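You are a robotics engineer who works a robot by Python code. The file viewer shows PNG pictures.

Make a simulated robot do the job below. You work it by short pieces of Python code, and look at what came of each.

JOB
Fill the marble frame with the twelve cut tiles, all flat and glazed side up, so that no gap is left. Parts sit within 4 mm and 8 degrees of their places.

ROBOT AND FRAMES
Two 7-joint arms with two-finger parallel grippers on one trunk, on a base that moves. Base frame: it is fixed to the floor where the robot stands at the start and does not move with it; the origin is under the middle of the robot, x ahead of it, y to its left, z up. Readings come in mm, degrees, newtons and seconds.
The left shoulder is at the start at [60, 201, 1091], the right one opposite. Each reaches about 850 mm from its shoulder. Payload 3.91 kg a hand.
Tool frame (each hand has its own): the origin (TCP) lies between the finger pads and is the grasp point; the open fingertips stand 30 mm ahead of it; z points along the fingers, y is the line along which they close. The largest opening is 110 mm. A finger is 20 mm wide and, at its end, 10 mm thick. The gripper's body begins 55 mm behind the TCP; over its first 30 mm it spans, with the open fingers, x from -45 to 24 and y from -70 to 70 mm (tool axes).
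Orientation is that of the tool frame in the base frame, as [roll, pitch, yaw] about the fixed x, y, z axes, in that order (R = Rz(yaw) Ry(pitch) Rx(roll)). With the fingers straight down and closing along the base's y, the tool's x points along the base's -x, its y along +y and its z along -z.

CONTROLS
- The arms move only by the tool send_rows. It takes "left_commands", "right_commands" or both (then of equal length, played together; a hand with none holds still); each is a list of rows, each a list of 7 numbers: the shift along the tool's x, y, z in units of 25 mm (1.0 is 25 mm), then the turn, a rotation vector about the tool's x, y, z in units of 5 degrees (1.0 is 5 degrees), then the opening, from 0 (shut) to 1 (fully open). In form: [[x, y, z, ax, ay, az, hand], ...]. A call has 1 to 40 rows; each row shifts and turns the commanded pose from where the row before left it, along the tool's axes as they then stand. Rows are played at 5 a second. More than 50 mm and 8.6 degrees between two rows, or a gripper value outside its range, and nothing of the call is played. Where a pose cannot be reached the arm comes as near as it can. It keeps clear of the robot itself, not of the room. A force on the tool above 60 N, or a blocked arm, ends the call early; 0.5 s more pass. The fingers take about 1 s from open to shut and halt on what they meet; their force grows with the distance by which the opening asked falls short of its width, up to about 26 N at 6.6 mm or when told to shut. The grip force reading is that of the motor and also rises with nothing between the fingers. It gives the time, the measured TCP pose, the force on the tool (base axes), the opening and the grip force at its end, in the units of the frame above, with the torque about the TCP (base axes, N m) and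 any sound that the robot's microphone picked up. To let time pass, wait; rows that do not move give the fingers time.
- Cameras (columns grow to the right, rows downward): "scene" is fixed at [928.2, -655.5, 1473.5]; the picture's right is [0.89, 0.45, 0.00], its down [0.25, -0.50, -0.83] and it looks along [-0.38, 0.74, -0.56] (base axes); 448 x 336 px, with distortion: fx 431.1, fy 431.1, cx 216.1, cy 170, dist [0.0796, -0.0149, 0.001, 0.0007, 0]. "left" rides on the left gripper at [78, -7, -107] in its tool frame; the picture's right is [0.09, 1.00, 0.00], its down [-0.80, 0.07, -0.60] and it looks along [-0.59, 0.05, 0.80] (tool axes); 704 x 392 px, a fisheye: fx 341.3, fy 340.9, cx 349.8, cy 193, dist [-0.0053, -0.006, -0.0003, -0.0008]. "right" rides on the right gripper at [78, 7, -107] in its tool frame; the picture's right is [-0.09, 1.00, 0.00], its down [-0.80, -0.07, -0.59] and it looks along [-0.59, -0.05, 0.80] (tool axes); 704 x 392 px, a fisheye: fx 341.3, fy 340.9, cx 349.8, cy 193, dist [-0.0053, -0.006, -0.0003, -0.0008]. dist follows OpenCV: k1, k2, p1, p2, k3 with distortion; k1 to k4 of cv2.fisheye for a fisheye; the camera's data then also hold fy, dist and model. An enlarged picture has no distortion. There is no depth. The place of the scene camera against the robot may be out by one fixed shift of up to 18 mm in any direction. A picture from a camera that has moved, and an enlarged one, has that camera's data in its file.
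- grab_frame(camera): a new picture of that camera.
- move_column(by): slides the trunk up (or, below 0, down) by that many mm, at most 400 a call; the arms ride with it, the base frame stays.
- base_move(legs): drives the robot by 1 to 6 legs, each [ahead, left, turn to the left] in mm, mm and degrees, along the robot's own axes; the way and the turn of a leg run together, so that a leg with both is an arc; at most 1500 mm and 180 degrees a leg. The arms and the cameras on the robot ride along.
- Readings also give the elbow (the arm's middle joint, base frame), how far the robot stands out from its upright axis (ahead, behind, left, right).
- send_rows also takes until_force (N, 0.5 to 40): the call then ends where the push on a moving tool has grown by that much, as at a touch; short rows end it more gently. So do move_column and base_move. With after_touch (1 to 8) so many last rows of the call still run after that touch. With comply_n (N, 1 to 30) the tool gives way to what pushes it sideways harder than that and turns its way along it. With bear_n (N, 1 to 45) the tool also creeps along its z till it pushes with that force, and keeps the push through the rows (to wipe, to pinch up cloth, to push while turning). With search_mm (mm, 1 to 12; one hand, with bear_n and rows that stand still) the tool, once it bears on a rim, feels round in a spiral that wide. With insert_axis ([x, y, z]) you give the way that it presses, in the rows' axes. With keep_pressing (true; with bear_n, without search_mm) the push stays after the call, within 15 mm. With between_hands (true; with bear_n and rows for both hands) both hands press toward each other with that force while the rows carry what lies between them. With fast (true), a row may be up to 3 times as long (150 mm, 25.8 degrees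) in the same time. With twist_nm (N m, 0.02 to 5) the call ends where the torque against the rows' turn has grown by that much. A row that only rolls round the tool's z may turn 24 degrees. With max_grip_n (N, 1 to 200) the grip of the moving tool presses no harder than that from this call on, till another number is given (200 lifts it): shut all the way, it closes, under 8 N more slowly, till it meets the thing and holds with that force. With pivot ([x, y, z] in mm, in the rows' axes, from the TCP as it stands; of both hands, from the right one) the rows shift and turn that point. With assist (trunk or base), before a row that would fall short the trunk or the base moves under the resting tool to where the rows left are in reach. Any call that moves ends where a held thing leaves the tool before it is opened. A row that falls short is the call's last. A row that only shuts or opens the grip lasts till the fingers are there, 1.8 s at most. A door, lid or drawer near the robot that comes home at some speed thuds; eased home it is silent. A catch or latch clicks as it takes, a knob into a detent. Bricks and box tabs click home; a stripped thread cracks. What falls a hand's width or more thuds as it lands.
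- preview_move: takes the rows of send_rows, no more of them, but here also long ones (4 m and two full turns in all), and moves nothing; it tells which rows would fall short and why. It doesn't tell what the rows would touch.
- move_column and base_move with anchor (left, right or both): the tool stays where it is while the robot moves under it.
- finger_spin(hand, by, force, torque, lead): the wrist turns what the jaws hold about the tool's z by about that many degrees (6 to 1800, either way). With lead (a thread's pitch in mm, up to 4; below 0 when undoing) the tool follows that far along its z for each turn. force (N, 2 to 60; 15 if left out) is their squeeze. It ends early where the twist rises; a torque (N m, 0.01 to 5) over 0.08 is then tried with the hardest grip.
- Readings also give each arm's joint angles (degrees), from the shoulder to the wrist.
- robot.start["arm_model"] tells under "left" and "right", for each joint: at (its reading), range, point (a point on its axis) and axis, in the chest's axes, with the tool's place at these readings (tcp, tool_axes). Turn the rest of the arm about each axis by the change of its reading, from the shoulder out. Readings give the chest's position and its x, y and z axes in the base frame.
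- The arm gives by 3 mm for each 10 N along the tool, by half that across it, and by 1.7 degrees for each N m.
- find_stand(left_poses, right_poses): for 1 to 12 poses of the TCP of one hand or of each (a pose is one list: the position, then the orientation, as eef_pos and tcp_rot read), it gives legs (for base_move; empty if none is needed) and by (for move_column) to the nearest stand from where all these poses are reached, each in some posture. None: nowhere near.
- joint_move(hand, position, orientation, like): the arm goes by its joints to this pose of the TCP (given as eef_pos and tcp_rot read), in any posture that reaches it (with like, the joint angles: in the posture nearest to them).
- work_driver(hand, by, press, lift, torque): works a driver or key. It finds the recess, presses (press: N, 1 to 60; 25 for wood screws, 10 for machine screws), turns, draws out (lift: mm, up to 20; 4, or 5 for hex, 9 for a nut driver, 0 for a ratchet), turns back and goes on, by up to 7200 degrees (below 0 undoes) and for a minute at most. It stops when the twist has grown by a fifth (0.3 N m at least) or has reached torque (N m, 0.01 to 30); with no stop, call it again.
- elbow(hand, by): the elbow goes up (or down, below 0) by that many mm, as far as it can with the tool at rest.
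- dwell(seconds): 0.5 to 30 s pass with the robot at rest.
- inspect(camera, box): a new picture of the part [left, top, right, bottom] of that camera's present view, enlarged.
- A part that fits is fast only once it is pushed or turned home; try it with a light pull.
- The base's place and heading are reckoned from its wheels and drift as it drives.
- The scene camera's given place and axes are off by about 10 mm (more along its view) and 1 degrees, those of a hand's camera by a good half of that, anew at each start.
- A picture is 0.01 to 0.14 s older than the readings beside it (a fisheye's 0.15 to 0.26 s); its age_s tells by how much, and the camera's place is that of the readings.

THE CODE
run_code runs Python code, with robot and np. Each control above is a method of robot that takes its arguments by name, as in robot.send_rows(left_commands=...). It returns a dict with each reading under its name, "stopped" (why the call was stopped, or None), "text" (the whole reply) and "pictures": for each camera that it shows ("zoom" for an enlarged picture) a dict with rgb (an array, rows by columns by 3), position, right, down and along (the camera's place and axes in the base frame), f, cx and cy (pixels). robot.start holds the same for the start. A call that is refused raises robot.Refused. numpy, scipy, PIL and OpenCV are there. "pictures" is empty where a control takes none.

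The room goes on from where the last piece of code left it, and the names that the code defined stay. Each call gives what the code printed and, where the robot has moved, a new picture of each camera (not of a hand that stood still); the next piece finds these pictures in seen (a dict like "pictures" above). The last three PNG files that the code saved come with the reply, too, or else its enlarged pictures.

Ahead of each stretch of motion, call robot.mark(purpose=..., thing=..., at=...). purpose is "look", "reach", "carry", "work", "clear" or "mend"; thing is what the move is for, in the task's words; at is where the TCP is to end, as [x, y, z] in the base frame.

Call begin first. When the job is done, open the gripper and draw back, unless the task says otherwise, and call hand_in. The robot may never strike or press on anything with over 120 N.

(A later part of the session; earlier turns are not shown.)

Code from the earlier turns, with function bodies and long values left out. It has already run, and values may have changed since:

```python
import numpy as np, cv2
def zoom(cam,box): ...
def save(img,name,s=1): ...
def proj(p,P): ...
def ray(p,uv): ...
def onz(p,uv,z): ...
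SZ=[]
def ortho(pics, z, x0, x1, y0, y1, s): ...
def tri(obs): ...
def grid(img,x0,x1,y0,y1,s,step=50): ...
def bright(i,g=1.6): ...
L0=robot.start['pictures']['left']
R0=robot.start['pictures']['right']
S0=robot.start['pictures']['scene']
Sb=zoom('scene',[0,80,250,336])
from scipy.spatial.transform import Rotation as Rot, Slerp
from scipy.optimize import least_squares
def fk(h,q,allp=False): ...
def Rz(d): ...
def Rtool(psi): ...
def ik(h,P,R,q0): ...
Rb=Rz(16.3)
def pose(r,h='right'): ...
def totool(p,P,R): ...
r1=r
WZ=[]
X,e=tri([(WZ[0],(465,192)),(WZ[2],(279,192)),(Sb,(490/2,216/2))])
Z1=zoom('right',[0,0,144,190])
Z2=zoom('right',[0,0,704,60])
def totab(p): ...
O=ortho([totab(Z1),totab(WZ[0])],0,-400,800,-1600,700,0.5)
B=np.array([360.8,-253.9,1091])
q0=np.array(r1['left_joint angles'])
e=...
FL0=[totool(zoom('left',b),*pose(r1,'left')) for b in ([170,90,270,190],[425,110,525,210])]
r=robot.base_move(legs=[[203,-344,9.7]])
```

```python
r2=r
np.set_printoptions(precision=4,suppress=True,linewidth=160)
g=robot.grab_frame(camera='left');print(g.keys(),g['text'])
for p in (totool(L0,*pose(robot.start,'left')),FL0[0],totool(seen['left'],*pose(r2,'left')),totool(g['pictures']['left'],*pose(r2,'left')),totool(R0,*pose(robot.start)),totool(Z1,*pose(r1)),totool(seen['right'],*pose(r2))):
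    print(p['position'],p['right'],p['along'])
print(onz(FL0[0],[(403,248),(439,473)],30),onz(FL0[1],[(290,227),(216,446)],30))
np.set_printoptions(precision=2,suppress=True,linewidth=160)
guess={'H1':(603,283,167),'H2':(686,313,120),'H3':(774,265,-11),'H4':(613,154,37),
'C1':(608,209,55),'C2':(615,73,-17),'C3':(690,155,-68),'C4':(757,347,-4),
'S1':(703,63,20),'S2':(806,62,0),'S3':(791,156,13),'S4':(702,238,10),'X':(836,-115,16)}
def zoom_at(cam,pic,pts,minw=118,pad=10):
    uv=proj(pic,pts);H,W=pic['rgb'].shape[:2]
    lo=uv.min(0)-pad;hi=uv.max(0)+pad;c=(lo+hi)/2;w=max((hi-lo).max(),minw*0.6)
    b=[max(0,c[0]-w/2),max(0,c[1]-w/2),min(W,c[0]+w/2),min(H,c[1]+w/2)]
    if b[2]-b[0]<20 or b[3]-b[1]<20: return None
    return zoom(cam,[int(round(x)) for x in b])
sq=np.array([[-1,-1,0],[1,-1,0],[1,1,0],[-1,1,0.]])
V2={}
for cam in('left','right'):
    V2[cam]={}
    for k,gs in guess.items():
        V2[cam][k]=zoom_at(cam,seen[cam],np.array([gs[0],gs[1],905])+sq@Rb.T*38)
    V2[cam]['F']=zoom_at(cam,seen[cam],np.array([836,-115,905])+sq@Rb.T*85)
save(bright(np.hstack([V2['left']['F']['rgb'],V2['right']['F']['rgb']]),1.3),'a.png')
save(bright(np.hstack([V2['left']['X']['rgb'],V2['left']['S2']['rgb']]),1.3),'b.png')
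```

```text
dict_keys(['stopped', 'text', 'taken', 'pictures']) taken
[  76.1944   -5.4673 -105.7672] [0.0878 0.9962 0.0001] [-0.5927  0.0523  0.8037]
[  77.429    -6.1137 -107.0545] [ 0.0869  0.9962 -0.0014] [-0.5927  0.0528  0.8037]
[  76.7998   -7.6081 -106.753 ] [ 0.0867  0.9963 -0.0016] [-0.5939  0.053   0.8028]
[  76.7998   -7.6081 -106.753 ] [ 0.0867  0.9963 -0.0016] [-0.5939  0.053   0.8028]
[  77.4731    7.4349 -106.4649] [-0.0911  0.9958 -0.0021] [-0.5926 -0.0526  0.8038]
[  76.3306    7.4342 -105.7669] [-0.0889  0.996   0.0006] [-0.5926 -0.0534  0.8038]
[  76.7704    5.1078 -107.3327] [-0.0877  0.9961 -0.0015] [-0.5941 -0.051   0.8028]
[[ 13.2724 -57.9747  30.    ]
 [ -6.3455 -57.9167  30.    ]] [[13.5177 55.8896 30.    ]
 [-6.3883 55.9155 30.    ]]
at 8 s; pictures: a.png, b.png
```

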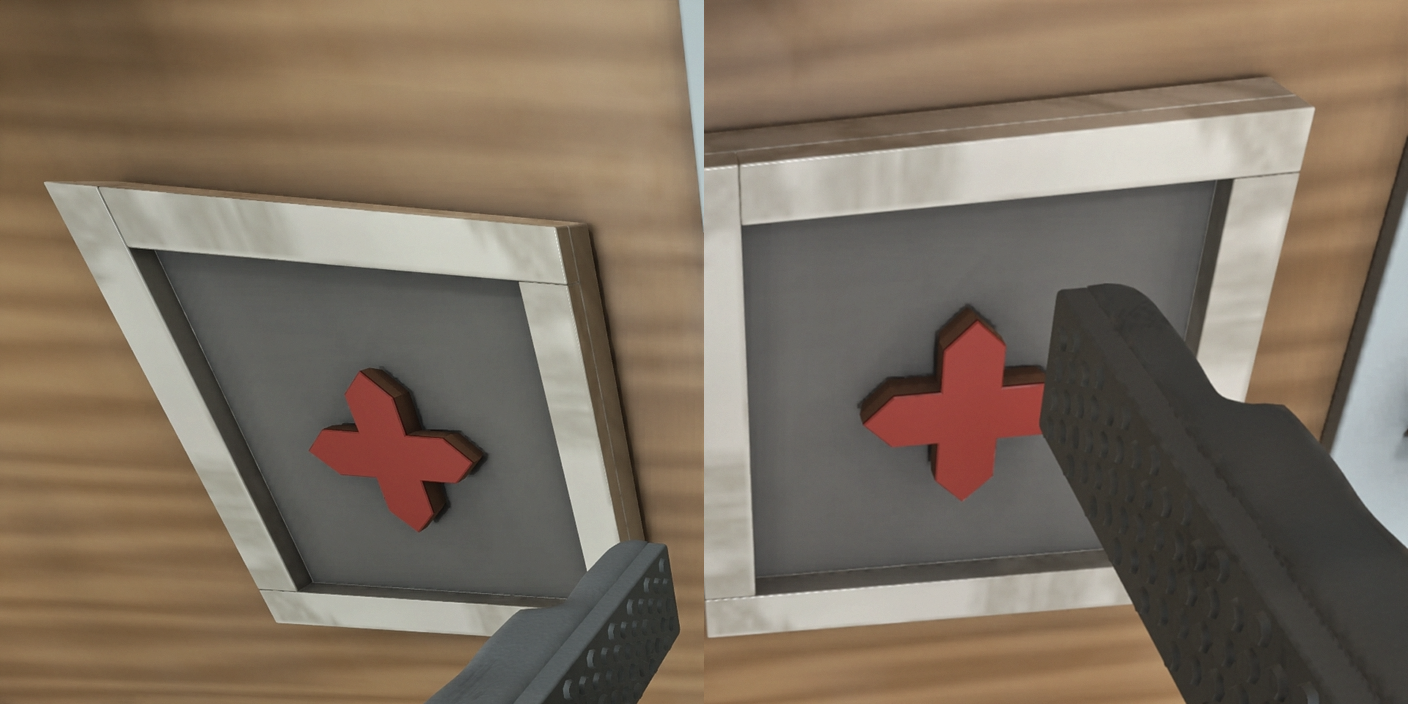

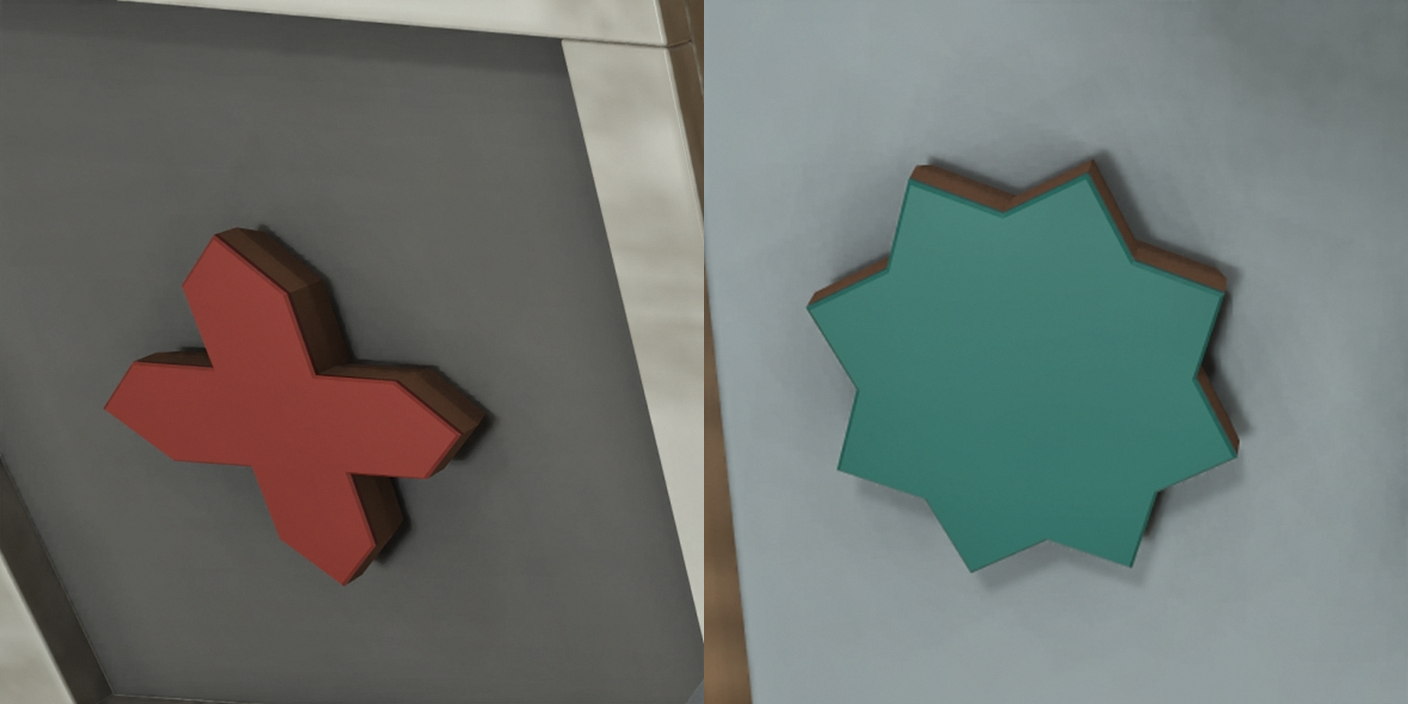

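```python
from scipy import ndimage as ndi
def R2(d):
    c,s=np.cos(np.radians(d)),np.sin(np.radians(d));return np.array([[c,-s],[s,c]])
def unitpoly(t):
    w=1-np.sqrt(.5);e=np.sqrt(.5)   # half pitch = 1, CCW
    if t=='S':
        return np.array([(1 if i%2==0 else np.hypot(e,w))*np.array([np.cos(i*np.pi/8),np.sin(i*np.pi/8)]) for i in range(16)])
    if t=='X':
        return np.vstack([np.array([(e,-w),(1,0),(e,w),(w,w)])@R2(90*i).T for i in range(4)])
    if t=='H': # origin mid of long edge, stem along +x
        return np.array([(0,1),(0,-1),(w,-e),(w,-w),(e,-w),(1,0),(e,w),(w,w),(w,e)])
    if t=='C': # origin outer corner, bisector along +x
        return np.array([(0,1),(0,0),(1,0),(e,w),(w,w),(w,e)])@R2(-45).T
def lines(V):
    E=np.roll(V,-1,0)-V;N=np.stack([E[:,1],-E[:,0]],1);N/=np.linalg.norm(N,axis=1,keepdims=True);return N,(N*V).sum(1)
UL={t:lines(unitpoly(t)) for t in 'SXHC'}
SH={'a':35.0,'g':0.6,'fi':71.0,'fo':89.0}
def poly(t,a=None,g=None):
    a=SH['a'] if a is None else a;g=SH['g'] if g is None else g
    N,d=UL[t];d=d*a-g
    return np.array([np.linalg.solve(np.array([N[i-1],N[i]]),[d[i-1],d[i]]) for i in range(len(d))])
def poly3(t,x,y,th,z,g=None):
    V=poly(t,g=g)@R2(th).T+[x,y];return np.c_[V,np.full(len(V),z)]
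def cmask(t,c):
    c=c.astype(float);r,g,b=c[...,0],c[...,1],c[...,2];s=r+g+b+15
    if t=='S': return ((g-r)/s>0.055)&(g>=b-3)
    if t=='C': return ((b-r)/s>0.11)&((b-g)/s>0.07)
    if t=='H': return ((g-b)/s>0.17)&((r-b)/s>0.22)
    if t=='X': return ((r-g)/s>0.2)&((g-b)/(r-g+1e-3)<0.3)
def withpose(p,o,R):
    q=dict(p);q['position']=o;q['right'],q['down'],q['along']=R.T;return q
def campose(p): 
    R=np.array([p['right'],p['down'],p['along']]).T
    return np.array(p['position'],float),Rot.from_matrix(R).as_matrix()
def coarse(p,t,x,y,th,z,rng=16,dth=12):
    s=2;h=45+rng
    O=ortho([p],z,x-h,x+h,y-h,y+h,s);M=cmask(t,O).astype(np.float32);best=(-1e9,)
    for a in np.arange(th-dth,th+dth+.1,2):
        T=np.zeros((90*s,90*s),np.float32)
        for gg,val in((-2.5,-1),(None,1)):
            V=poly(t,g=gg)@R2(a).T
            cv2.fillPoly(T,[np.round(np.c_[(45+V[:,0])*s,(45-V[:,1])*s]*16).astype(np.int32)],val,shift=4)
        C=cv2.matchTemplate(M,T,cv2.TM_CCORR);j,i=np.unravel_index(C.argmax(),C.shape)
        sc=C.max()/(T>0).sum()
        if sc>best[0]:best=(sc,x-rng+i/s,y+rng-j/s,a)
    return best
def profiles(p,A,Bp,Nw,win,n,m0):
    L=np.linalg.norm(Bp-A);ts=np.linspace(m0/L,1-m0/L,n);P=A+(Bp-A)*ts[:,None]
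    if (((P-p['position'])@p['along'])<10).any():
        P=P[((P-p['position'])@p['along'])>=10]
        if len(P)==0:return
    u=proj(p,P);e=proj(p,P+(Bp-A)/L*.1)-u;e/=np.linalg.norm(e,axis=1,keepdims=True);nn=np.c_[e[:,1],-e[:,0]]
    k=((proj(p,P+Nw*.1)-u)*nn).sum(1)*10;nn*=np.sign(k)[:,None];k=abs(k)
    W=int(np.ceil(win*np.median(k)))+7;ss=np.arange(-W,W+.1,.5)
    U=u[:,None,:]+nn[:,None,:]*ss[None,:,None];H_,W_=p['rgb'].shape[:2]
    C=cv2.remap(p['rgb'].astype(np.float32),U[...,0].astype(np.float32),U[...,1].astype(np.float32),cv2.INTER_LINEAR)
    for sh in(-1.5,1.5):
        U2=U+e[:,None,:]*sh;C+=cv2.remap(p['rgb'].astype(np.float32),U2[...,0].astype(np.float32),U2[...,1].astype(np.float32),cv2.INTER_LINEAR)
    C/=3
    for i in range(len(P)):
        if U[i].min()<2 or U[i,:,0].max()>W_-3 or U[i,:,1].max()>H_-3: continue
        yield P[i],u[i],nn[i],ss,C[i]
def refine(c,j):
    ci=c[j-7:j-3].mean(0);co=c[j+5:j+9].mean(0);d=ci-co
    if np.linalg.norm(d)<12:return None
    f=(c[j-5:j+7]-co)@d/(d@d)-.5
    ks=[k for k in range(len(f)-1) if f[k]>=0>f[k+1]]
    if not ks:return None
    k=min(ks,key=lambda k:abs(k-5));return j-5+k+f[k]/(f[k]-f[k+1])
def tile_edges(p,t,V,win=1.2,vis=None):
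    out=[];n=len(V);up=np.cross(V[1]-V[0],V[2]-V[1]);up=up/np.linalg.norm(up)
    if up@(p['position']-V[0])<0:up=-up
    for e in range(n):
        A,Bp=V[e],V[(e+1)%n];L=np.linalg.norm(Bp-A);Nw=np.cross((Bp-A)/L,up)
        for P,u,nn,ss,c in profiles(p,A,Bp,Nw,win,max(4,int(L/2.5)),2.0):
            if vis is not None and not vis(P):continue
            m=cmask(t,c)
            js=[j for j in range(8,len(m)-10) if m[j-6:j+1].all() and not m[j+1:j+7].any()]
            if not js:continue
            j=min(js,key=lambda j:abs(ss[j]));jj=refine(c,j)
            if jj is None:continue
            q=u+nn*(ss[0]+jj*.5);out.append((e,(q[0]-p['cx'])/p['f'],(q[1]-p['cy'])/p['f']))
    return np.array(out).reshape(-1,3)
FN=np.array([(1,0),(0,1),(-1,0),(0,-1.)])
def frame_edges(p,x,y,th,z,win=2,vis=None):
    out=[]
    for e in range(8):
        n=R2(th)@FN[e%4];tt=np.array([-n[1],n[0]]);h=SH['fi'] if e<4 else SH['fo']
        A=np.r_[[x,y]+h*(n-tt),z];Bp=np.r_[[x,y]+h*(n+tt),z];Nw=np.r_[n,0]*(-1 if e<4 else 1)
        for P,u,nn,ss,c in profiles(p,A,Bp,Nw,win,30,4):
            if vis is not None and not vis(P):continue
            b=c[:,2];g=b[:-4]-b[4:];g[:7]=0;g[-9:]=0;j=g.argmax()+2
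            if g.max()<0.2*b[j-4] or g.max()<14:continue
            jj=refine(c,j)
            if jj is None:continue
            q=u+nn*(ss[0]+jj*.5);out.append((e,(q[0]-p['cx'])/p['f'],(q[1]-p['cy'])/p['f']))
    return np.array(out).reshape(-1,3)
def res_tile(ob,t,o,R,pos,Rt,a,g):
    D=np.c_[ob[:,1:],np.ones(len(ob))]@(Rt.T@R).T;oo=Rt.T@(o-pos)
    X=oo[:2]+D[:,:2]*(-oo[2]/D[:,2])[:,None];N,d=UL[t];e=ob[:,0].astype(int)
    ta=(D[:,:2]*N[e]).sum(1)/abs(D[:,2])
    return (X*N[e]).sum(1)-(d[e]*a-g)-0.6*np.maximum(0,ta-1)
def res_frame(ob,o,R,pos,Rt,fi,fo):
    D=np.c_[ob[:,1:],np.ones(len(ob))]@(Rt.T@R).T;oo=Rt.T@(o-pos)
    X=oo[:2]+D[:,:2]*(-oo[2]/D[:,2])[:,None];e=ob[:,0].astype(int)
    return (X*FN[e%4]).sum(1)-np.where(e<4,fi,fo)
def fit1(p,t,x,y,th,z,vis=None,freez=True,wins=(2.5,1.2,0.7)):
    o,R=campose(p);v=np.array([x,y,th,z],float)
    for win in wins:
        ob=tile_edges(p,t,poly3(t,*v),win,vis)
        if len(ob)<10:return None,ob,9
        s=least_squares(lambda w:np.r_[res_tile(ob,t,o,R,np.array([w[0],w[1],w[3]]),Rz(w[2]),SH['a'],SH['g']),(w[3]-z)*(0.01 if freez else 100),(w[:3]-v[:3])*0.01],v,loss='soft_l1',f_scale=0.1);v=s.x
    rr=s.fun[:len(ob)];return v,ob[abs(rr)<0.5],np.median(abs(rr))
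for cam in V2:
    for k,gs in guess.items():
        p=V2[cam][k]
        if p is None:continue
        c=coarse(p,k[0],*gs,912)
        v,ob,e=fit1(p,k[0],*c[1:],912)
        print(cam,k,np.array(c),v,len(ob),round(e,3))
```

```text
left H1 [  0.71 607.5  267.   171.  ] [605.33 269.18 170.26 902.79] 66 0.022
left H2 [  0.8 685.  297.  124. ] [684.97 301.36 122.03 904.14] 66 0.032
left H3 [  0.44 770.   253.5   -9.  ] [772.52 257.3  -10.29 905.79] 33 0.018
left H4 [  0.35 614.5  139.    35.  ] [613.04 141.44  37.59 902.39] 29 0.021
left C1 [  0.8 608.  193.   53. ] [608.27 195.57  57.49 902.63] 46 0.026
left C3 [  0.9 690.  144.5 -66. ] [690.74 146.64 -66.16 903.24] 46 0.03
left C4 [  0.92 751.5  333.5   -4.  ] [752.84 336.32  -3.84 908.61] 46 0.02
left S1 [  0.7 703.5  54.5  20. ] [704.34  54.4   18.82 906.18] 72 0.037
left S2 [  0.97 805.5   56.5    0.  ] [807.28  56.74   0.92 907.56] 80 0.051
left S3 [  0.96 788.5  148.    15.  ] [790.59 149.55  14.11 906.88] 80 0.053
left S4 [  0.95 700.5  224.5   10.  ] [701.3  228.16  11.11 904.72] 80 0.048
left X [   0.88  845.   -131.     16.  ] [ 842.03 -129.39   17.04  917.6 ] 80 0.081
right H1 [  0.32 610.5  267.   171.  ] [611.64 266.28 169.66 914.72] 18 0.044
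right H2 [  0.22 681.5  297.   124.  ] None 4 9
right H3 [  0.5 771.  249.   -9. ] [772.17 248.79 -10.19 888.21] 18 0.022
right H4 [  0.39 611.   138.    37.  ] [613.26 145.32  37.77 899.09] 39 0.108
right C1 [  0.25 608.5  193.    63.  ] [607.05 203.53  56.54 896.74] 21 0.138
right C2 [  0.77 618.    57.   -21.  ] [616.3   64.43 -15.47 901.5 ] 45 0.048
right C3 [  0.57 695.   139.   -78.  ] [690.78 139.99 -66.61 908.04] 46 0.054
right C4 [  0.18 761.   331.   -10.  ] None 8 9
right S1 [  0.93 704.    47.    18.  ] [704.85  55.47  18.62 902.27] 79 0.084
right S2 [  0.95 804.    48.     0.  ] [808.33  57.41   0.77 901.81] 78 0.098
right S3 [  0.86 787.5  140.    15.  ] [791.64 151.17  13.86 900.75] 80 0.103
right S4 [  0.69 702.   222.    -2.  ] [704.43 239.01 -11.78 898.76] 7 0.835
right X [   0.9  843.5 -128.    16. ] [ 843.62 -127.78   17.09  912.07] 69 0.049
at 8 s; pictures: none, as the robot has not moved
```

```python
def solve(X,blocks,free=None,iters=8,cov=False):
    keys=[k for k in X if (free is None or k in free) and any(k in b[1] for b in blocks)];off={};n=0
    for k in keys: X[k]=np.array(X[k],float);off[k]=n;n+=len(X[k])
    for it in range(iters):
        Hs=np.eye(n)*1e-6;gv=np.zeros(n)
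        for f,ks,rob in blocks:
            if not any(k in off for k in ks):continue
            a=[np.array(X[k],float) for k in ks];r0=f(*a);J=[];ix=[]
            for m,k in enumerate(ks):
                if k not in off:continue
                for i in range(len(a[m])):
                    a[m][i]+=1e-4;J.append((f(*a)-r0)/1e-4);a[m][i]-=1e-4;ix.append(off[k]+i)
            J=np.array(J).T;w=1/np.sqrt(1+(r0/rob)**2) if rob else np.ones(len(r0))
            if rob and it>=3:w=w*w
            Hs[np.ix_(ix,ix)]+=J.T@(J*w[:,None]);gv[ix]+=J.T@(r0*w)
        dx=-np.linalg.solve(Hs,gv)
        for k in keys:X[k]=X[k]+dx[off[k]:off[k]+len(X[k])]
    if cov:
        sd=np.sqrt(np.diag(np.linalg.inv(Hs)));return {k:sd[off[k]:off[k]+len(X[k])] for k in keys}
def rv(v): return cv2.Rodrigues(np.radians(np.array(v,float)))[0]
def vpose(V,d): return V['o']+d[:3],rv(d[3:])@V['R']
def nomcam(h):
    s=1 if h=='left' else -1
    rr=np.array([s*0.0885,0.9961,0]);al=np.array([-0.5928,s*0.0527,0.8036]);R=Rot.from_matrix(np.array([rr,np.cross(al,rr),al]).T).as_matrix()
    return np.array([77.6,-s*6.9,-106.8]),R
SIG=0.25
def obs_blocks(V,key=lambda k:k):
    Bk=[];vk=V['key']
    for k,ob in V['obs'].items():
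        if len(ob)<8:continue
        if k=='F':
            Bk.append((lambda d,F,fs,zf,ob=ob,V=V:res_frame(ob,*vpose(V,d),np.array([F[0],F[1],zf[0]-fs[2]]),Rz(F[2]),fs[0],fs[1])/SIG,[vk,'F','fs','zf'],0.5))
        else:
            zk='zf' if (k=='X' or k.endswith('p')) else 'zm'
            Bk.append((lambda d,T,z,sh,ob=ob,V=V,t=k[0]:res_tile(ob,t,*vpose(V,d),np.array([T[0],T[1],z[0]]),Rz(T[2]),sh[0],sh[1])/SIG,[vk,k,zk,'sh'],0.5))
    return Bk
def prior_block(V):
    if V['hand']=='scene': return (lambda d:d/np.array([12,12,12,1,1,1.]),[V['key']],0)
    c0,Rc=nomcam(V['hand'])
    def f(d,he):
        Rt=V['R']@Rc.T
        return np.r_[(d[:3]-Rt@he[:3])/0.6,(d[3:]-Rt@he[3:])/0.1]
    return (f,[V['key'],'he'+V['hand']],0)
X={'sh':[35,0.6],'zm':[905.],'zf':[912.],'fs':[71,89,4],'heleft':np.zeros(6),'heright':np.zeros(6)}
VIEWS=[]
def newview(hand,p,r=None):
    o,R=campose(p);V={'key':'v%d'%len(VIEWS),'hand':hand,'o':o,'R':R,'obs':{},'r':r};VIEWS.append(V);X[V['key']]=np.zeros(6);return V
SP={}
for cam in('left','right','scene'):
    V=newview(cam,seen[cam],r2)
    for k,gs in guess.items():
        if cam=='scene':
            p=min(SZ,key=lambda p:np.abs((proj(p,[gs[0],gs[1],912])[0]-[224,166])/[224,166]).max());SP[k]=p
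        else:p=V2[cam][k]
        if p is None:continue
        c=coarse(p,k[0],*gs,912 if k=='X' or cam=='scene' else 905)
        v,ob,e=fit1(p,k[0],*c[1:],912 if k=='X' or cam=='scene' else 905)
        if v is None or e>0.15 or len(ob)<25:continue
        V['obs'][k]=ob
        if k not in X:X[k]=v[:3]
        if k=='X':
            obs=[frame_edges(q,*v[:3],v[3]-4,win=4) for q in ([V2[cam]['F']] if cam!='scene' else SZ[6:])]
            V['obs']['F']=np.vstack(obs);X.setdefault('F',v[:3])
    print(cam,{k:len(o) for k,o in V['obs'].items()})
def allblocks(views=None):
    Bk=[(lambda h:h/np.array([3,3,3,.4,.4,.4]),['he'+h],0) for h in('left','right')]
    for V in (views or VIEWS):Bk+=obs_blocks(V)+[prior_block(V)]
    return Bk
Bk=allblocks();sd=solve(X,Bk,iters=12,cov=True)
for k in X:print(k,X[k],sd[k])
for f,ks,rob in Bk:
    if rob:print(ks[:2],round(np.median(abs(f(*[X[k] for k in ks])))*SIG,3),end='; ')
```

```text
left {'H1': 66, 'H2': 66, 'H3': 33, 'H4': 29, 'C1': 46, 'C3': 46, 'C4': 46, 'S1': 72, 'S2': 80, 'S3': 80, 'S4': 80, 'X': 80, 'F': 212}
right {'H1': 62, 'H2': 66, 'H3': 64, 'H4': 39, 'C2': 45, 'C3': 46, 'C4': 44, 'S1': 79, 'S2': 78, 'S3': 80, 'X': 69, 'F': 173}
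scene {'H1': 59, 'H2': 59, 'H3': 58, 'H4': 63, 'C1': 43, 'C2': 45, 'C3': 45, 'C4': 42, 'S2': 61, 'S4': 77, 'X': 72, 'F': 390}
sh [34.14  0.65] [0.36 0.02]
zm [914.86] [4.16]
zf [925.66] [4.06]
fs [68.78 86.61  2.7 ] [0.73 0.91 0.05]
heleft [-1.21 -3.81 -0.73 -0.12  0.44  0.01] [2.31 2.81 2.14 0.1  0.1  0.26]
heright [ 1.35  2.97  0.37 -0.34 -0.37 -0.05] [2.28 2.58 2.13 0.1  0.1  0.26]
v0 [ 2.34 -3.44  0.76 -0.    0.48 -0.01] [2.29 2.88 2.14 0.02 0.03 0.26]
H1 [606.82 258.93 170.14] [2.83 4.62 0.27]
H2 [683.9  290.46 121.71] [2.84 4.9  0.27]
H3 [769.12 248.26 -10.41] [2.9  4.53 0.27]
H4 [614.19 135.07  37.61] [2.51 3.51 0.27]
C1 [609.59 187.52  57.36] [2.64 3.96 0.3 ]
C3 [689.36 140.44 -66.21] [2.45 3.54 0.29]
C4 [750.79 327.44  -3.86] [3.06 5.27 0.3 ]
S1 [702.87  51.1   18.77] [2.3  2.85 0.27]
S2 [803.42  53.29   0.87] [2.67 2.92 0.26]
S3 [786.95 143.82  14.01] [2.74 3.61 0.27]
S4 [699.75 219.86  10.95] [2.65 4.25 0.27]
X [ 836.66 -127.73   17.18] [2.75 2.25 0.26]
F [ 836.69 -127.76   17.16] [2.75 2.25 0.26]
v1 [-2.22  2.56 -0.37  0.45 -0.28  0.05] [2.24 2.66 2.13 0.01 0.02 0.26]
C2 [616.86  58.51 -15.15] [2.36 2.91 0.31]
v2 [-1.73 13.53 -5.86 -0.3  -0.71  0.87] [4.13 5.94 3.12 0.01 0.01 0.26]
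['v0', 'H1'] 0.022; ['v0', 'H2'] 0.023; ['v0', 'H3'] 0.061; ['v0', 'H4'] 0.077; ['v0', 'C1'] 0.029; ['v0', 'C3'] 0.027; ['v0', 'C4'] 0.107; ['v0', 'S1'] 0.037; ['v0', 'S2'] 0.051; ['v0', 'S3'] 0.029; ['v0', 'S4'] 0.055; ['v0', 'X'] 0.036; ['v0', 'F'] 0.037; ['v1', 'H1'] 0.154; ['v1', 'H2'] 0.052; ['v1', 'H3'] 0.063; ['v1', 'H4'] 0.177; ['v1', 'C2'] 0.068; ['v1', 'C3'] 0.127; ['v1', 'C4'] 0.147; ['v1', 'S1'] 0.037; ['v1', 'S2'] 0.069; ['v1', 'S3'] 0.048; ['v1', 'X'] 0.062; ['v1', 'F'] 0.041; ['v2', 'H1'] 0.023; ['v2', 'H2'] 0.04; ['v2', 'H3'] 0.085; ['v2', 'H4'] 0.026; ['v2', 'C1'] 0.049; ['v2', 'C2'] 0.084; ['v2', 'C3'] 0.079; ['v2', 'C4'] 0.235; ['v2', 'S2'] 0.079; ['v2', 'S4'] 0.067; ['v2', 'X'] 0.064; ['v2', 'F'] 0.038;
at 8 s; pictures: none, as the robot has not moved
```

```python
def vp(V,p): return withpose(p,*vpose(V,X[V['key']]))
def sideview(p,A,Bp,s=20,dz=18,m=3):
    L=np.linalg.norm(Bp-A);e=(Bp-A)/L
    ts=np.arange(-m,20,1/s);zs=np.arange(2,-dz,-1/s);T,Z=np.meshgrid(ts,zs)
    P=A+T[...,None]*e+Z[...,None]*np.array([0,0,1.]);uv=proj(p,P.reshape(-1,3)).astype(np.float32)
    im=bright(cv2.remap(p['rgb'],uv[:,0].reshape(T.shape),uv[:,1].reshape(T.shape),cv2.INTER_CUBIC),2.2)
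    for z in range(0,dz):
        v=int((2+z)*s);cv2.line(im,(0,v),(12,v),(255,255,0));cv2.putText(im,str(z),(14,v+4),0,0.35,(255,255,0))
    for t in (0,L):
        for z in range(0,dz):cv2.circle(im,(int((t+m)*s),int((2+z)*s)),1,(0,255,255))
    return im
ims=[]
for V,p,k in [(VIEWS[2],SP['X'],'X'),(VIEWS[0],V2['left']['X'],'X'),(VIEWS[2],SP['S2'],'S2'),(VIEWS[2],SP['C3'],'C3'),(VIEWS[2],SP['C1'],'C1')]:
    q=vp(V,p);SH.update(a=X['sh'][0],g=X['sh'][1],fi=X['fs'][0],fo=X['fs'][1])
    P=poly3(k[0],*X[k],X['zf' if k=='X' else 'zm'][0]);N,_=lines(P[:,:2]);d=(q['position']-P[0])[:2];d/=np.linalg.norm(d)
    e=np.argmax(N@d+0.001*(P[:,:2]@d));ims.append(sideview(q,P[e],P[(e+1)%len(P)]))
    dd=q['position']-P[e];print(k,'tan',(N[e]@dd[:2])/dd[2],'along',((P[(e+1)%len(P)]-P[e])[:2]/np.linalg.norm(P[(e+1)%len(P)]-P[e]))@dd[:2]/dd[2])
F=X['F'];A=np.r_[F[:2]+R2(F[2])@[55,SH['fi']],X['zf'][0]];Bp=np.r_[F[:2]+R2(F[2])@[SH['fi'],SH['fi']],X['zf'][0]]
ims.append(sideview(vp(VIEWS[2],SZ[11]),A,Bp))
save(np.vstack([np.hstack(ims[:3]),np.hstack(ims[3:])]),'a.png')
```

```text
X tan 0.9381814359487776 along -0.07789560911325373
X tan 0.6910725865509729 along -0.18750205507087275
S2 tan 1.2184535189680745 along 0.18593537827612489
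C3 tan 1.4256562535503567 along -0.13758813211038104
C1 tan 1.5896795928282397 along 0.23754219461282922
at 8 s; pictures: a.png
```

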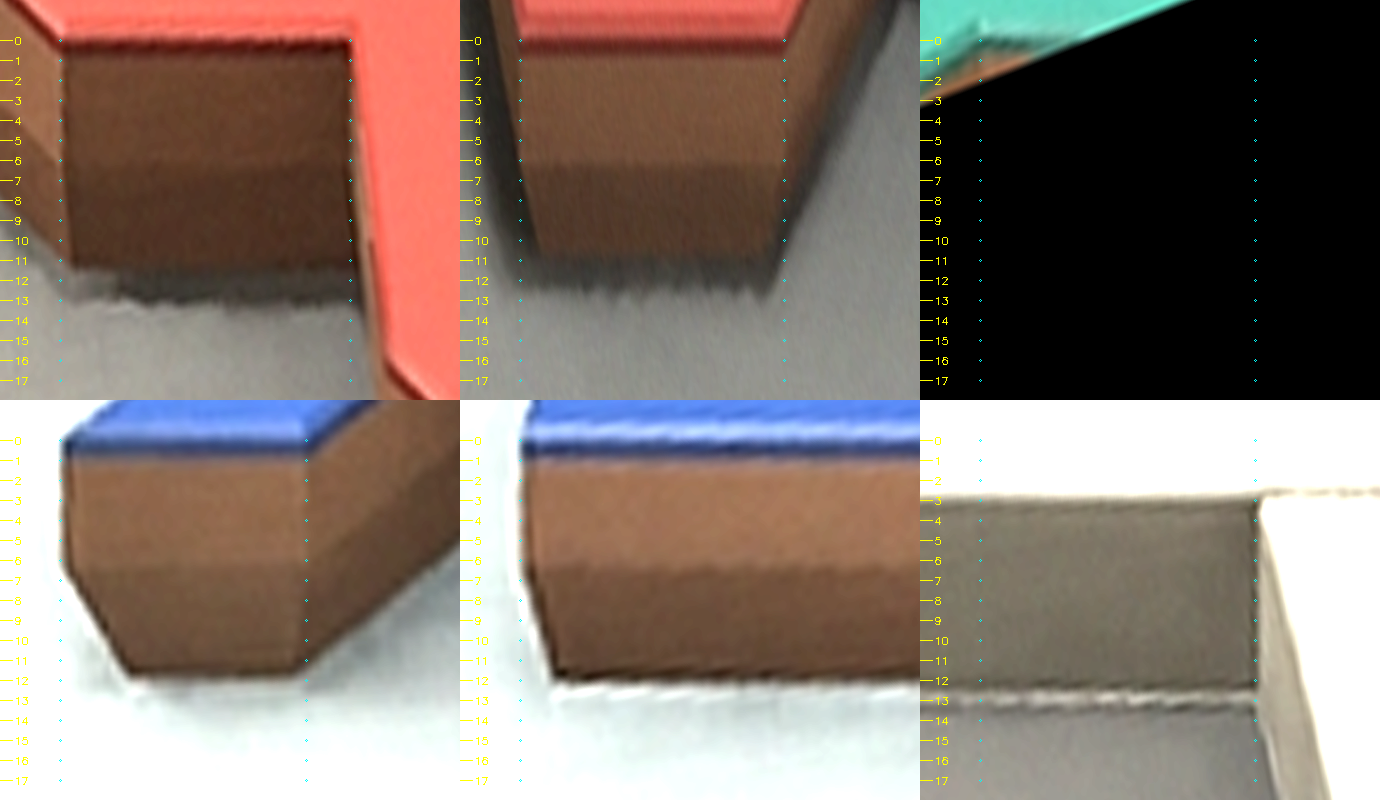

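```python
CMD={h:list(pose(r2,h))+[1.0] for h in('left','right')}
def rows_from(h,poses):
    P,R,_=CMD[h];rows=[]
    for Pn,Rn,w in poses:
        rows.append([*(R.T@(Pn-P)/25),*(np.degrees(Rot.from_matrix(R.T@Rn).as_rotvec())/5),float(w)]);P,R=Pn,Rn
    return [[float(x) for x in r] for r in rows]
def psi_of(R): return np.degrees(np.arctan2(-R[1,0],-R[0,0]))
def sm(t): t=np.clip(t,0,1);return t*t*(3-2*t)
def wrap(a): return (a+180)%360-180
def path(h,P1,psi1,w1=None,up=0,down=0,rise=0,vmax=42,amax=8.0,nmin=3,acc=14,dpsi=None):
    """straight rise, then a Bezier that leaves upward and arrives from above"""
    P0,R0_,w0=CMD[h];P1=np.array(P1,float);w1=w0 if w1 is None else w1/110
    ez=np.array([0,0,1.]);A=P0+ez*rise
    c1=A+ez*up if up else A+(P1-A)/3;c2=P1+ez*down if down else P1-(P1-A)/3
    t=np.linspace(0,1,400)[:,None];C=(1-t)**3*A+3*(1-t)**2*t*c1+3*(1-t)*t*t*c2+t**3*P1
    f=sm(t[:,0])*0.5+0.5*t[:,0] if up else t[:,0]
    if rise: C=np.vstack([P0+ez*np.linspace(0,rise,50)[:-1,None],C]);f=np.r_[np.zeros(49),f]
    dp=wrap(psi1-psi_of(R0_)) if dpsi is None else dpsi
    ds=np.maximum(np.linalg.norm(np.diff(C,axis=0),axis=1),abs(np.diff(f)*dp)*vmax/amax)+1e-9;S=np.r_[0,np.cumsum(ds)];L=S[-1]
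    Sm=(S[1:]+S[:-1])/2;v=np.minimum(vmax,np.sqrt(2*acc*np.minimum(Sm,L-Sm)));T=np.r_[0,np.cumsum(ds/v)]
    n=max(nmin,int(np.ceil(T[-1])));out=[]
    for tk in np.linspace(0,T[-1],n+1)[1:]:
        fk_=np.interp(tk,T,f);out.append((np.array([np.interp(tk,T,C[:,i]) for i in range(3)]),Rz(dp*fk_)@R0_,w1 if fk_>0.02 else w0))
    return out
LOG=[]
def send(left=None,right=None,show=True,**kw):
    n=max(len(left or []),len(right or []));args={}
    for h,ps in(('left',left),('right',right)):
        if ps: ps=ps+[ps[-1]]*(n-len(ps));args[h+'_commands']=rows_from(h,ps)
    r=robot.send_rows(**args,**kw)
    for h,ps in(('left',left),('right',right)):
        if ps:
            CMD[h]=list(ps[-1])
            if r['stopped']: CMD[h][0]=pose(r,h)[0]
    LOG.append((r,[np.copy(x) for x in CMD['left']]))
    global last;last=r
    if show:
        print('t',r['clock'],'pos',r['left_eef_pos'],'cmd',CMD['left'][0],'rot',r['left_tcp_rot'],'F',r['left_contact_force'],'w',r['left_width'],'gf',r['left_gripper_force'],'stopped',r['stopped'])
        ex=[l for l in r['text'].split('\n') if not l.startswith(('left_','right_','clock','trunk','robot x','stands','chest','stops so'))]
        if ex:print('   ',ex)
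    return r
def grasp_xy(k,T=None):
    T=X[k] if T is None else T
    if k[0]=='H': return T[:2]+R2(T[2])@[21.5,0]
g=grasp_xy('H4');PL=np.r_[g,970];PR=Rb@[580,-680,1147]
pl=path('left',PL,X['H4'][2],34,down=50);pr=path('right',PR,psi_of(CMD['right'][1]))
print(len(pl),len(pr))
n=max(len(pl),len(pr));pl=path('left',PL,X['H4'][2],34,down=50,nmin=n);pr=path('right',PR,psi_of(CMD['right'][1]),nmin=n)
print(robot.preview_move(left_commands=rows_from('left',pl),right_commands=rows_from('right',pr))['text'])
robot.mark(purpose='reach',thing='yellow edge tile',at=[float(x) for x in PL])
r=send(pl,pr);print(r['text'],r['pictures'].keys())
```

```text
8 9
every row is in reach
t 10.7 pos [631.2, 148.1, 969.7] cmd [631.22 148.2  970.  ] rot [179.9, 0.2, -142.5] F [0.0, -0.5, -0.1] w 33.6 gf 0.0 stopped None
    ["left joints allow a turn about the tool's z of: [210.0, -230.0]", "right joints allow a turn about the tool's z of: [180.0, -180.0]"]
clock: 10.7
left_eef_pos: [631.2, 148.1, 969.7]
left_tcp_rot: [179.9, 0.2, -142.5]
left_contact_force: [0.0, -0.5, -0.1]
left_torque: [-0.04, 0.02, -0.02]
left_width: 33.6
left_gripper_force: 0.0
left_joint angles: [2.8, 14.9, -12.3, 117.6, -23.5, 44.9, 22.7]
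left_elbow: [416.4, 91.3, 1397.8]
right_eef_pos: [745.9, -492.5, 1145.0]
right_tcp_rot: [180.0, -0.2, -163.5]
right_contact_force: [0.1, 0.3, 0.0]
right_torque: [0.0, 0.02, -0.05]
right_width: 110.0
right_gripper_force: 0.1
right_joint angles: [-3.1, -12.0, -9.3, 109.2, -22.2, 81.2, -2.9]
right_elbow: [448.2, -566.3, 1398.5]
left joints allow a turn about the tool's z of: [210.0, -230.0]
right joints allow a turn about the tool's z of: [180.0, -180.0]
trunk travel left (down, up): [-535.0, 55.0]
robot x, y, heading: [365.1, -256.4, 16.4]
stands out: [417.0, 287.0, 382.0, 404.0]
chest position: [367.2, -255.5, 1089.2]
chest axes: [[0.9589, 0.2836, -0.0009], [-0.2836, 0.9589, 0.0], [0.0009, 0.0002, 1.0]]
stops so far: 1 dict_keys([])
at 11 s; pictures: scene, right, left
```

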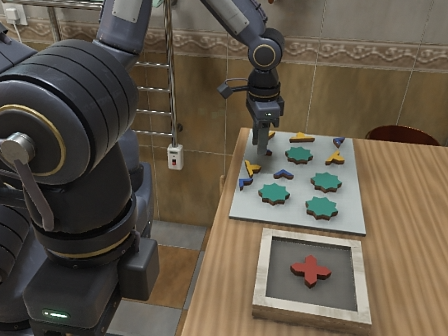

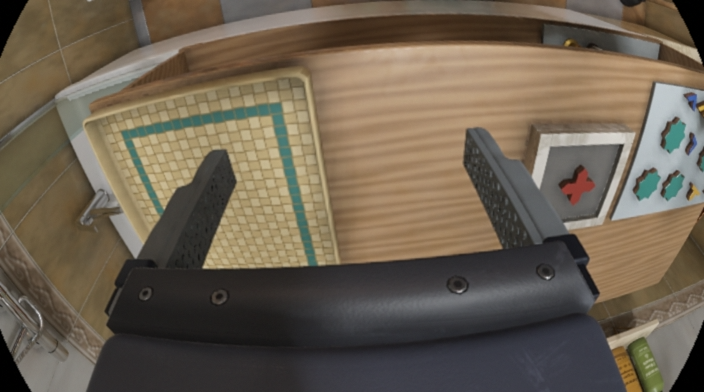

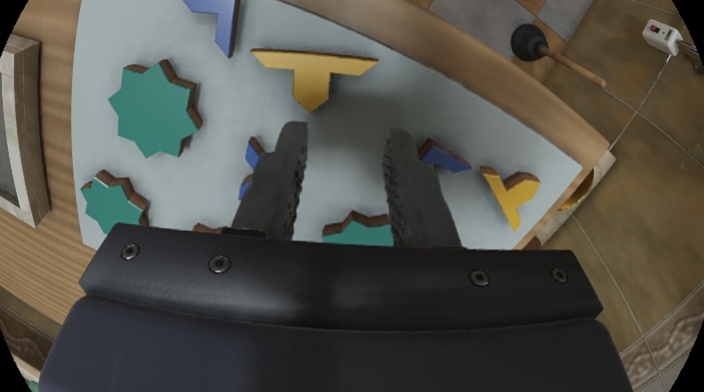

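```python
def zk(k): return X['zf' if (k in('X','F') or k.endswith('p')) else 'zm'][0]
def updsh(): SH.update(a=X['sh'][0],g=X['sh'][1],fi=X['fs'][0],fo=X['fs'][1])
def look(hand,names,first=None,vis=None,rng=8,verbose=True):
    full=robot.grab_frame(camera=hand)['pictures'][hand]
    V=newview(hand,full,last);V['cmd']=[np.copy(x) for x in CMD[hand]];Rt=V['R']@nomcam(hand)[1].T;he=X['he'+hand]
    X[V['key']]=np.r_[Rt@he[:3],Rt@he[3:]];V['pics']={};V['full']=full
    for k in names:
        q=vp(V,full)
        pts=poly3(k[0],*X[k],zk(k)) if k!='F' else np.r_[X['F'][:2],zk('F')]+sq@Rz(X['F'][2]).T*75
        c=proj(q,pts.mean(0))[0]
        if k!='F' and not(5<c[0]<699 and 0<c[1]<250):continue
        p=zoom_at(hand,q,pts,pad=14)
        if p is not None:V['pics'][k]=p
    for it in range(2):
        for k,p in V['pics'].items():
            q=vp(V,p);vs=(lambda P:vis(V,P)) if vis else None
            if k=='F':
                if it:V['obs'][k]=frame_edges(q,*X['F'],zk('F')-X['fs'][2],win=1.2,vis=vs)
                continue
            if it==0:
                c=coarse(q,k[0],*X[k],zk(k),rng=rng,dth=4)
                if c[0]<0.15:continue
                v,ob,e=fit1(q,k[0],*c[1:],zk(k),vis=vs)
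            else: v,ob,e=fit1(q,k[0],*X[k],zk(k),vis=vs,freez=False,wins=(1.5,0.7))
            if v is not None and e<0.12 and len(ob)>=15:V['obs'][k]=ob
        solve(X,obs_blocks(V)+[prior_block(V)],free=[V['key']],iters=6)
    if verbose:print(V['key'],hand,{k:len(o) for k,o in V['obs'].items()},'innov',prior_block(V)[0](X[V['key']],he)*[.6,.6,.6,.1,.1,.1])
    return V
Va=look('left',['H4','S1','S2','C2','H1','C1'],rng=14)
Vb=look('right',['X','F','S1','S2','S3'],rng=14)
Bk=allblocks();sd=solve(X,Bk,iters=10,cov=True);updsh()
for k in X:print(k,X[k],sd[k])
for V in VIEWS:
    if V['hand']!='scene':print(V['key'],prior_block(V)[0](X[V['key']],X['he'+V['hand']])*[.6,.6,.6,.1,.1,.1])
FL1=totool(zoom('left',[285,90,405,210]),*pose(last,'left'))
save(bright(FL1['rgb'],1.8),'a.png',2)
```

```text
v3 left {'S1': 80, 'C2': 42, 'H1': 58, 'C1': 27} innov [-2.1  -0.4   3.97 -0.02 -0.06  0.07]
v4 right {'X': 73, 'S1': 75, 'S2': 76, 'S3': 63, 'F': 175} innov [-1.05  8.37  1.65  0.05 -0.05  0.02]
sh [35.2   0.67] [0.1  0.01]
zm [904.3] [2.29]
zf [915.43] [2.28]
fs [70.88 89.27  2.82] [0.2  0.26 0.04]
heleft [-5.16  3.66  0.25 -0.11  0.46 -0.09] [1.75 1.75 2.12 0.07 0.09 0.17]
heright [-0.56  1.08 -0.26 -0.35 -0.41 -0.12] [1.75 1.79 2.11 0.07 0.07 0.17]
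v0 [ 4.64  4.53  0.04 -0.    0.47  0.06] [1.74 1.74 2.11 0.02 0.03 0.16]
H1 [607.23 273.02 170.21] [2.02 2.03 0.17]
H2 [686.59 305.6  121.8 ] [2.09 2.1  0.18]
H3 [774.46 262.25 -10.34] [2.07 2.07 0.18]
H4 [614.96 145.36  37.69] [1.82 1.83 0.19]
C1 [610.13 199.4   57.47] [1.9  1.91 0.22]
C3 [692.41 151.01 -66.13] [1.85 1.86 0.22]
C4 [755.46 343.83  -3.79] [2.19 2.2  0.23]
S1 [706.43  58.96  18.85] [1.75 1.75 0.17]
S2 [810.1   61.38   0.98] [1.83 1.83 0.17]
S3 [792.97 154.64  14.07] [1.92 1.92 0.17]
S4 [703.01 232.88  11.03] [1.98 1.98 0.18]
X [ 844.58 -125.12   17.25] [1.76 1.76 0.17]
F [ 844.59 -125.15   17.25] [1.76 1.76 0.16]
v1 [ 0.54  0.33 -0.62  0.46 -0.29  0.12] [1.66 1.67 2.11 0.01 0.02 0.16]
C2 [617.87  66.46 -15.09] [1.73 1.74 0.22]
v2 [ 9.54  0.49  0.44 -0.3  -0.72  0.95] [2.35 2.36 2.25 0.01 0.01 0.16]
v3 [ 1.11  6.43 -0.54 -0.23  0.45  0.12] [1.79 1.77 2.15 0.07 0.08 0.16]
v4 [-0.07  2.1   1.15  0.47 -0.32  0.13] [1.88 1.91 2.12 0.02 0.02 0.16]
v0 [ 0.74 -0.44  0.29  0.03 -0.   -0.03]
v1 [ 0.31 -0.86 -0.88  0.01  0.01  0.  ]
v3 [-0.77  0.39 -0.3  -0.04  0.02  0.03]
v4 [-0.3   0.91  0.89  0.02 -0.03  0.01]
at 11 s; pictures: a.png
```

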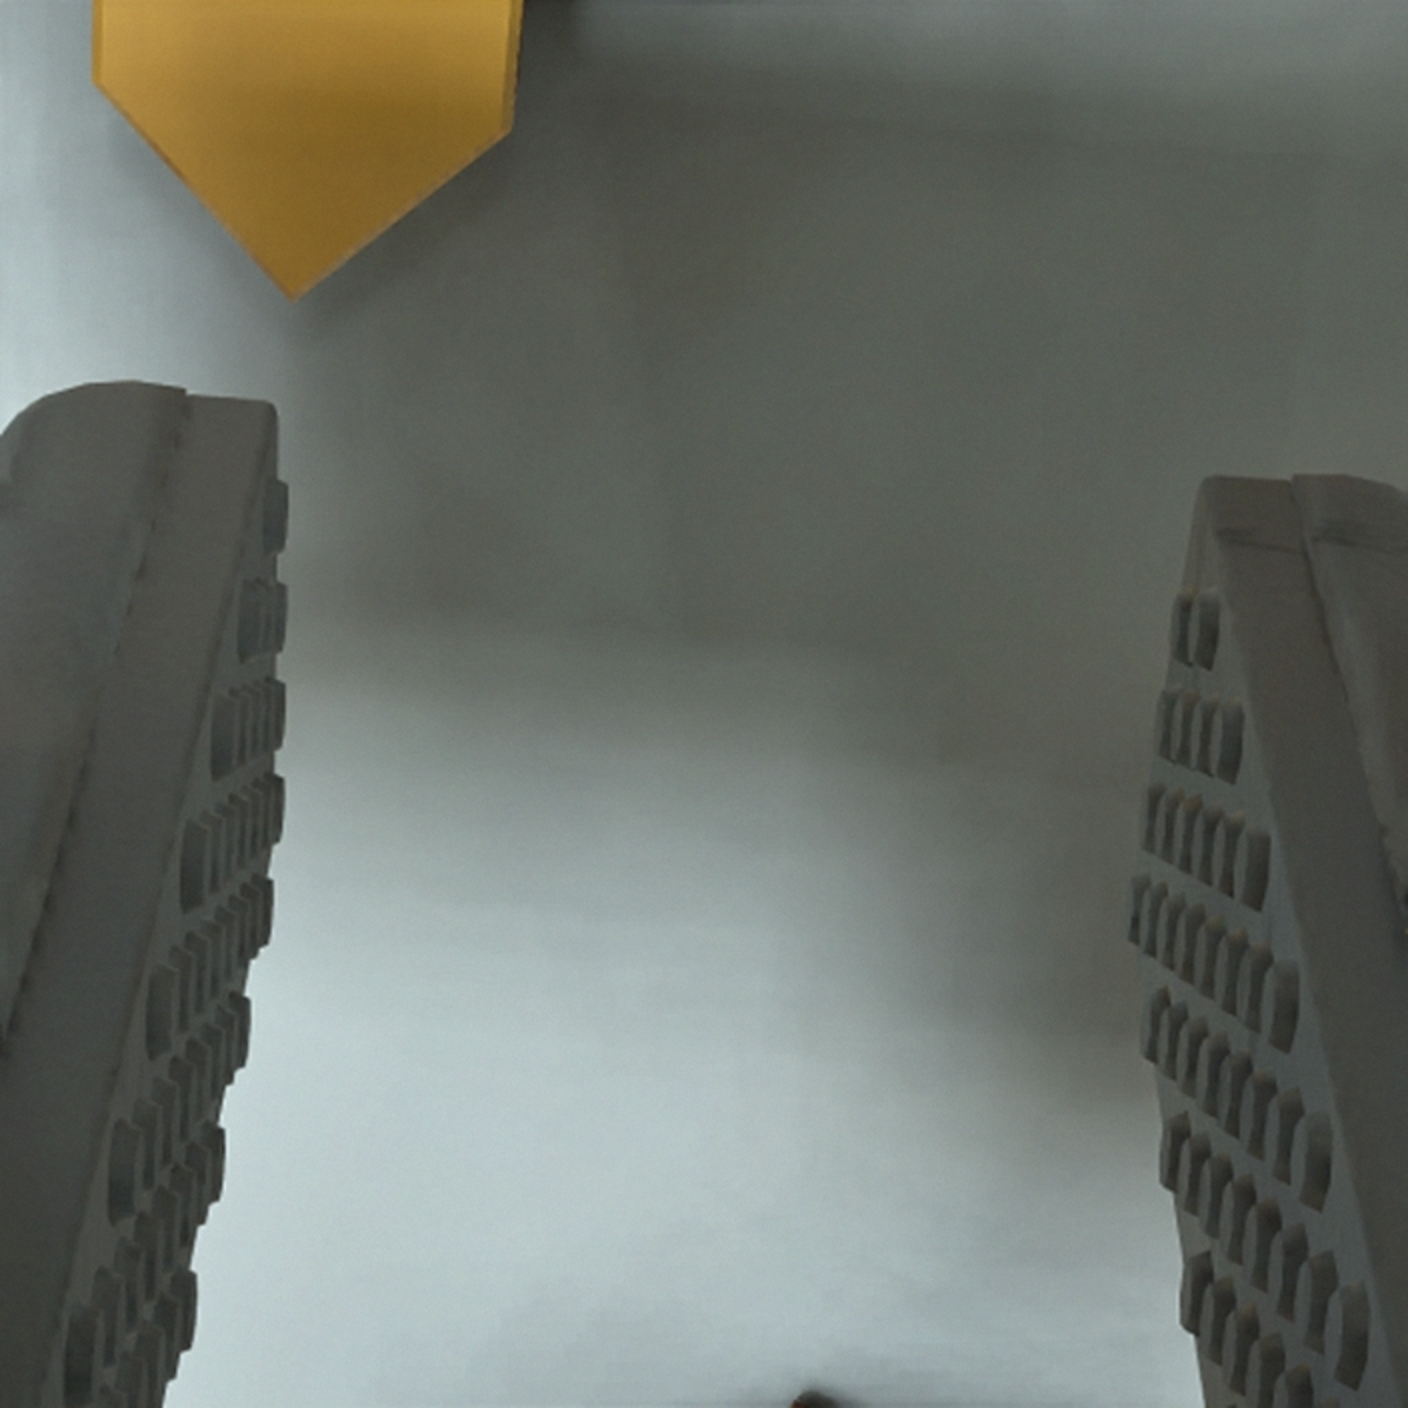

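```python
def nrm(p,uv): return np.array([(uv[0]-p['cx'])/p['f'],(uv[1]-p['cy'])/p['f'],1])
def crop(p,uv,h=20,s=8):
    M=np.array([[1/s,0,uv[0]-h],[0,1/s,uv[1]-h]]);im=cv2.warpAffine(p['rgb'],M,(2*h*s,2*h*s),flags=cv2.INTER_CUBIC|cv2.WARP_INVERSE_MAP)
    im=bright(im,2.5);cv2.drawMarker(im,(h*s,h*s),(255,0,0),cv2.MARKER_CROSS,16,1);return im
FP=[(FL0[0],(355,240.5)),(FL0[1],(336,227)),(FL0[0],(403,248)),(FL0[1],(290,227)),(FL1,(93,194)),(FL1,(646,236.7)),(FL1,(138.3,200.7)),(FL1,(602,237))]
c=[crop(*a) for a in FP];save(np.vstack([np.hstack(c[:4]),np.hstack(c[4:])]),'a.png')
c0,Rc=nomcam('left');Rtc=rv(X['heleft'][3:])@Rc
D=np.array([Rtc@nrm(*a) for a in FP]);D=D[:,:2]/D[:,2:]
for i in (0,2):
    h=76.5/((D[i+1,1]-D[i,1])-(D[i+5,1]-D[i+4,1]));print('depth',h);print(D[[i,i+4,i+5,i+1]]*h)
for a in [(FL0[0],(439,473)),(FL0[1],(216,446))]:
    d=Rtc@nrm(*a);print(d/d[2]*h)
print(c0+X['heleft'][:3])
save(Va['pics']['H4']['rgb'],'b.png')
```

```text
depth 134.81047521265523
[[-61.69 -54.  ]
 [-61.5  -15.77]
 [-61.25  26.21]
 [-61.1   64.48]]
depth 135.06445821639971
[[-62.09 -50.64]
 [-61.85 -12.4 ]
 [-61.69  22.91]
 [-61.52  61.17]]
[-81.25 -50.47 135.06]
[-80.98  61.19 135.06]
[  72.44   -3.24 -106.55]
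at 11 s; pictures: a.png, b.png
```

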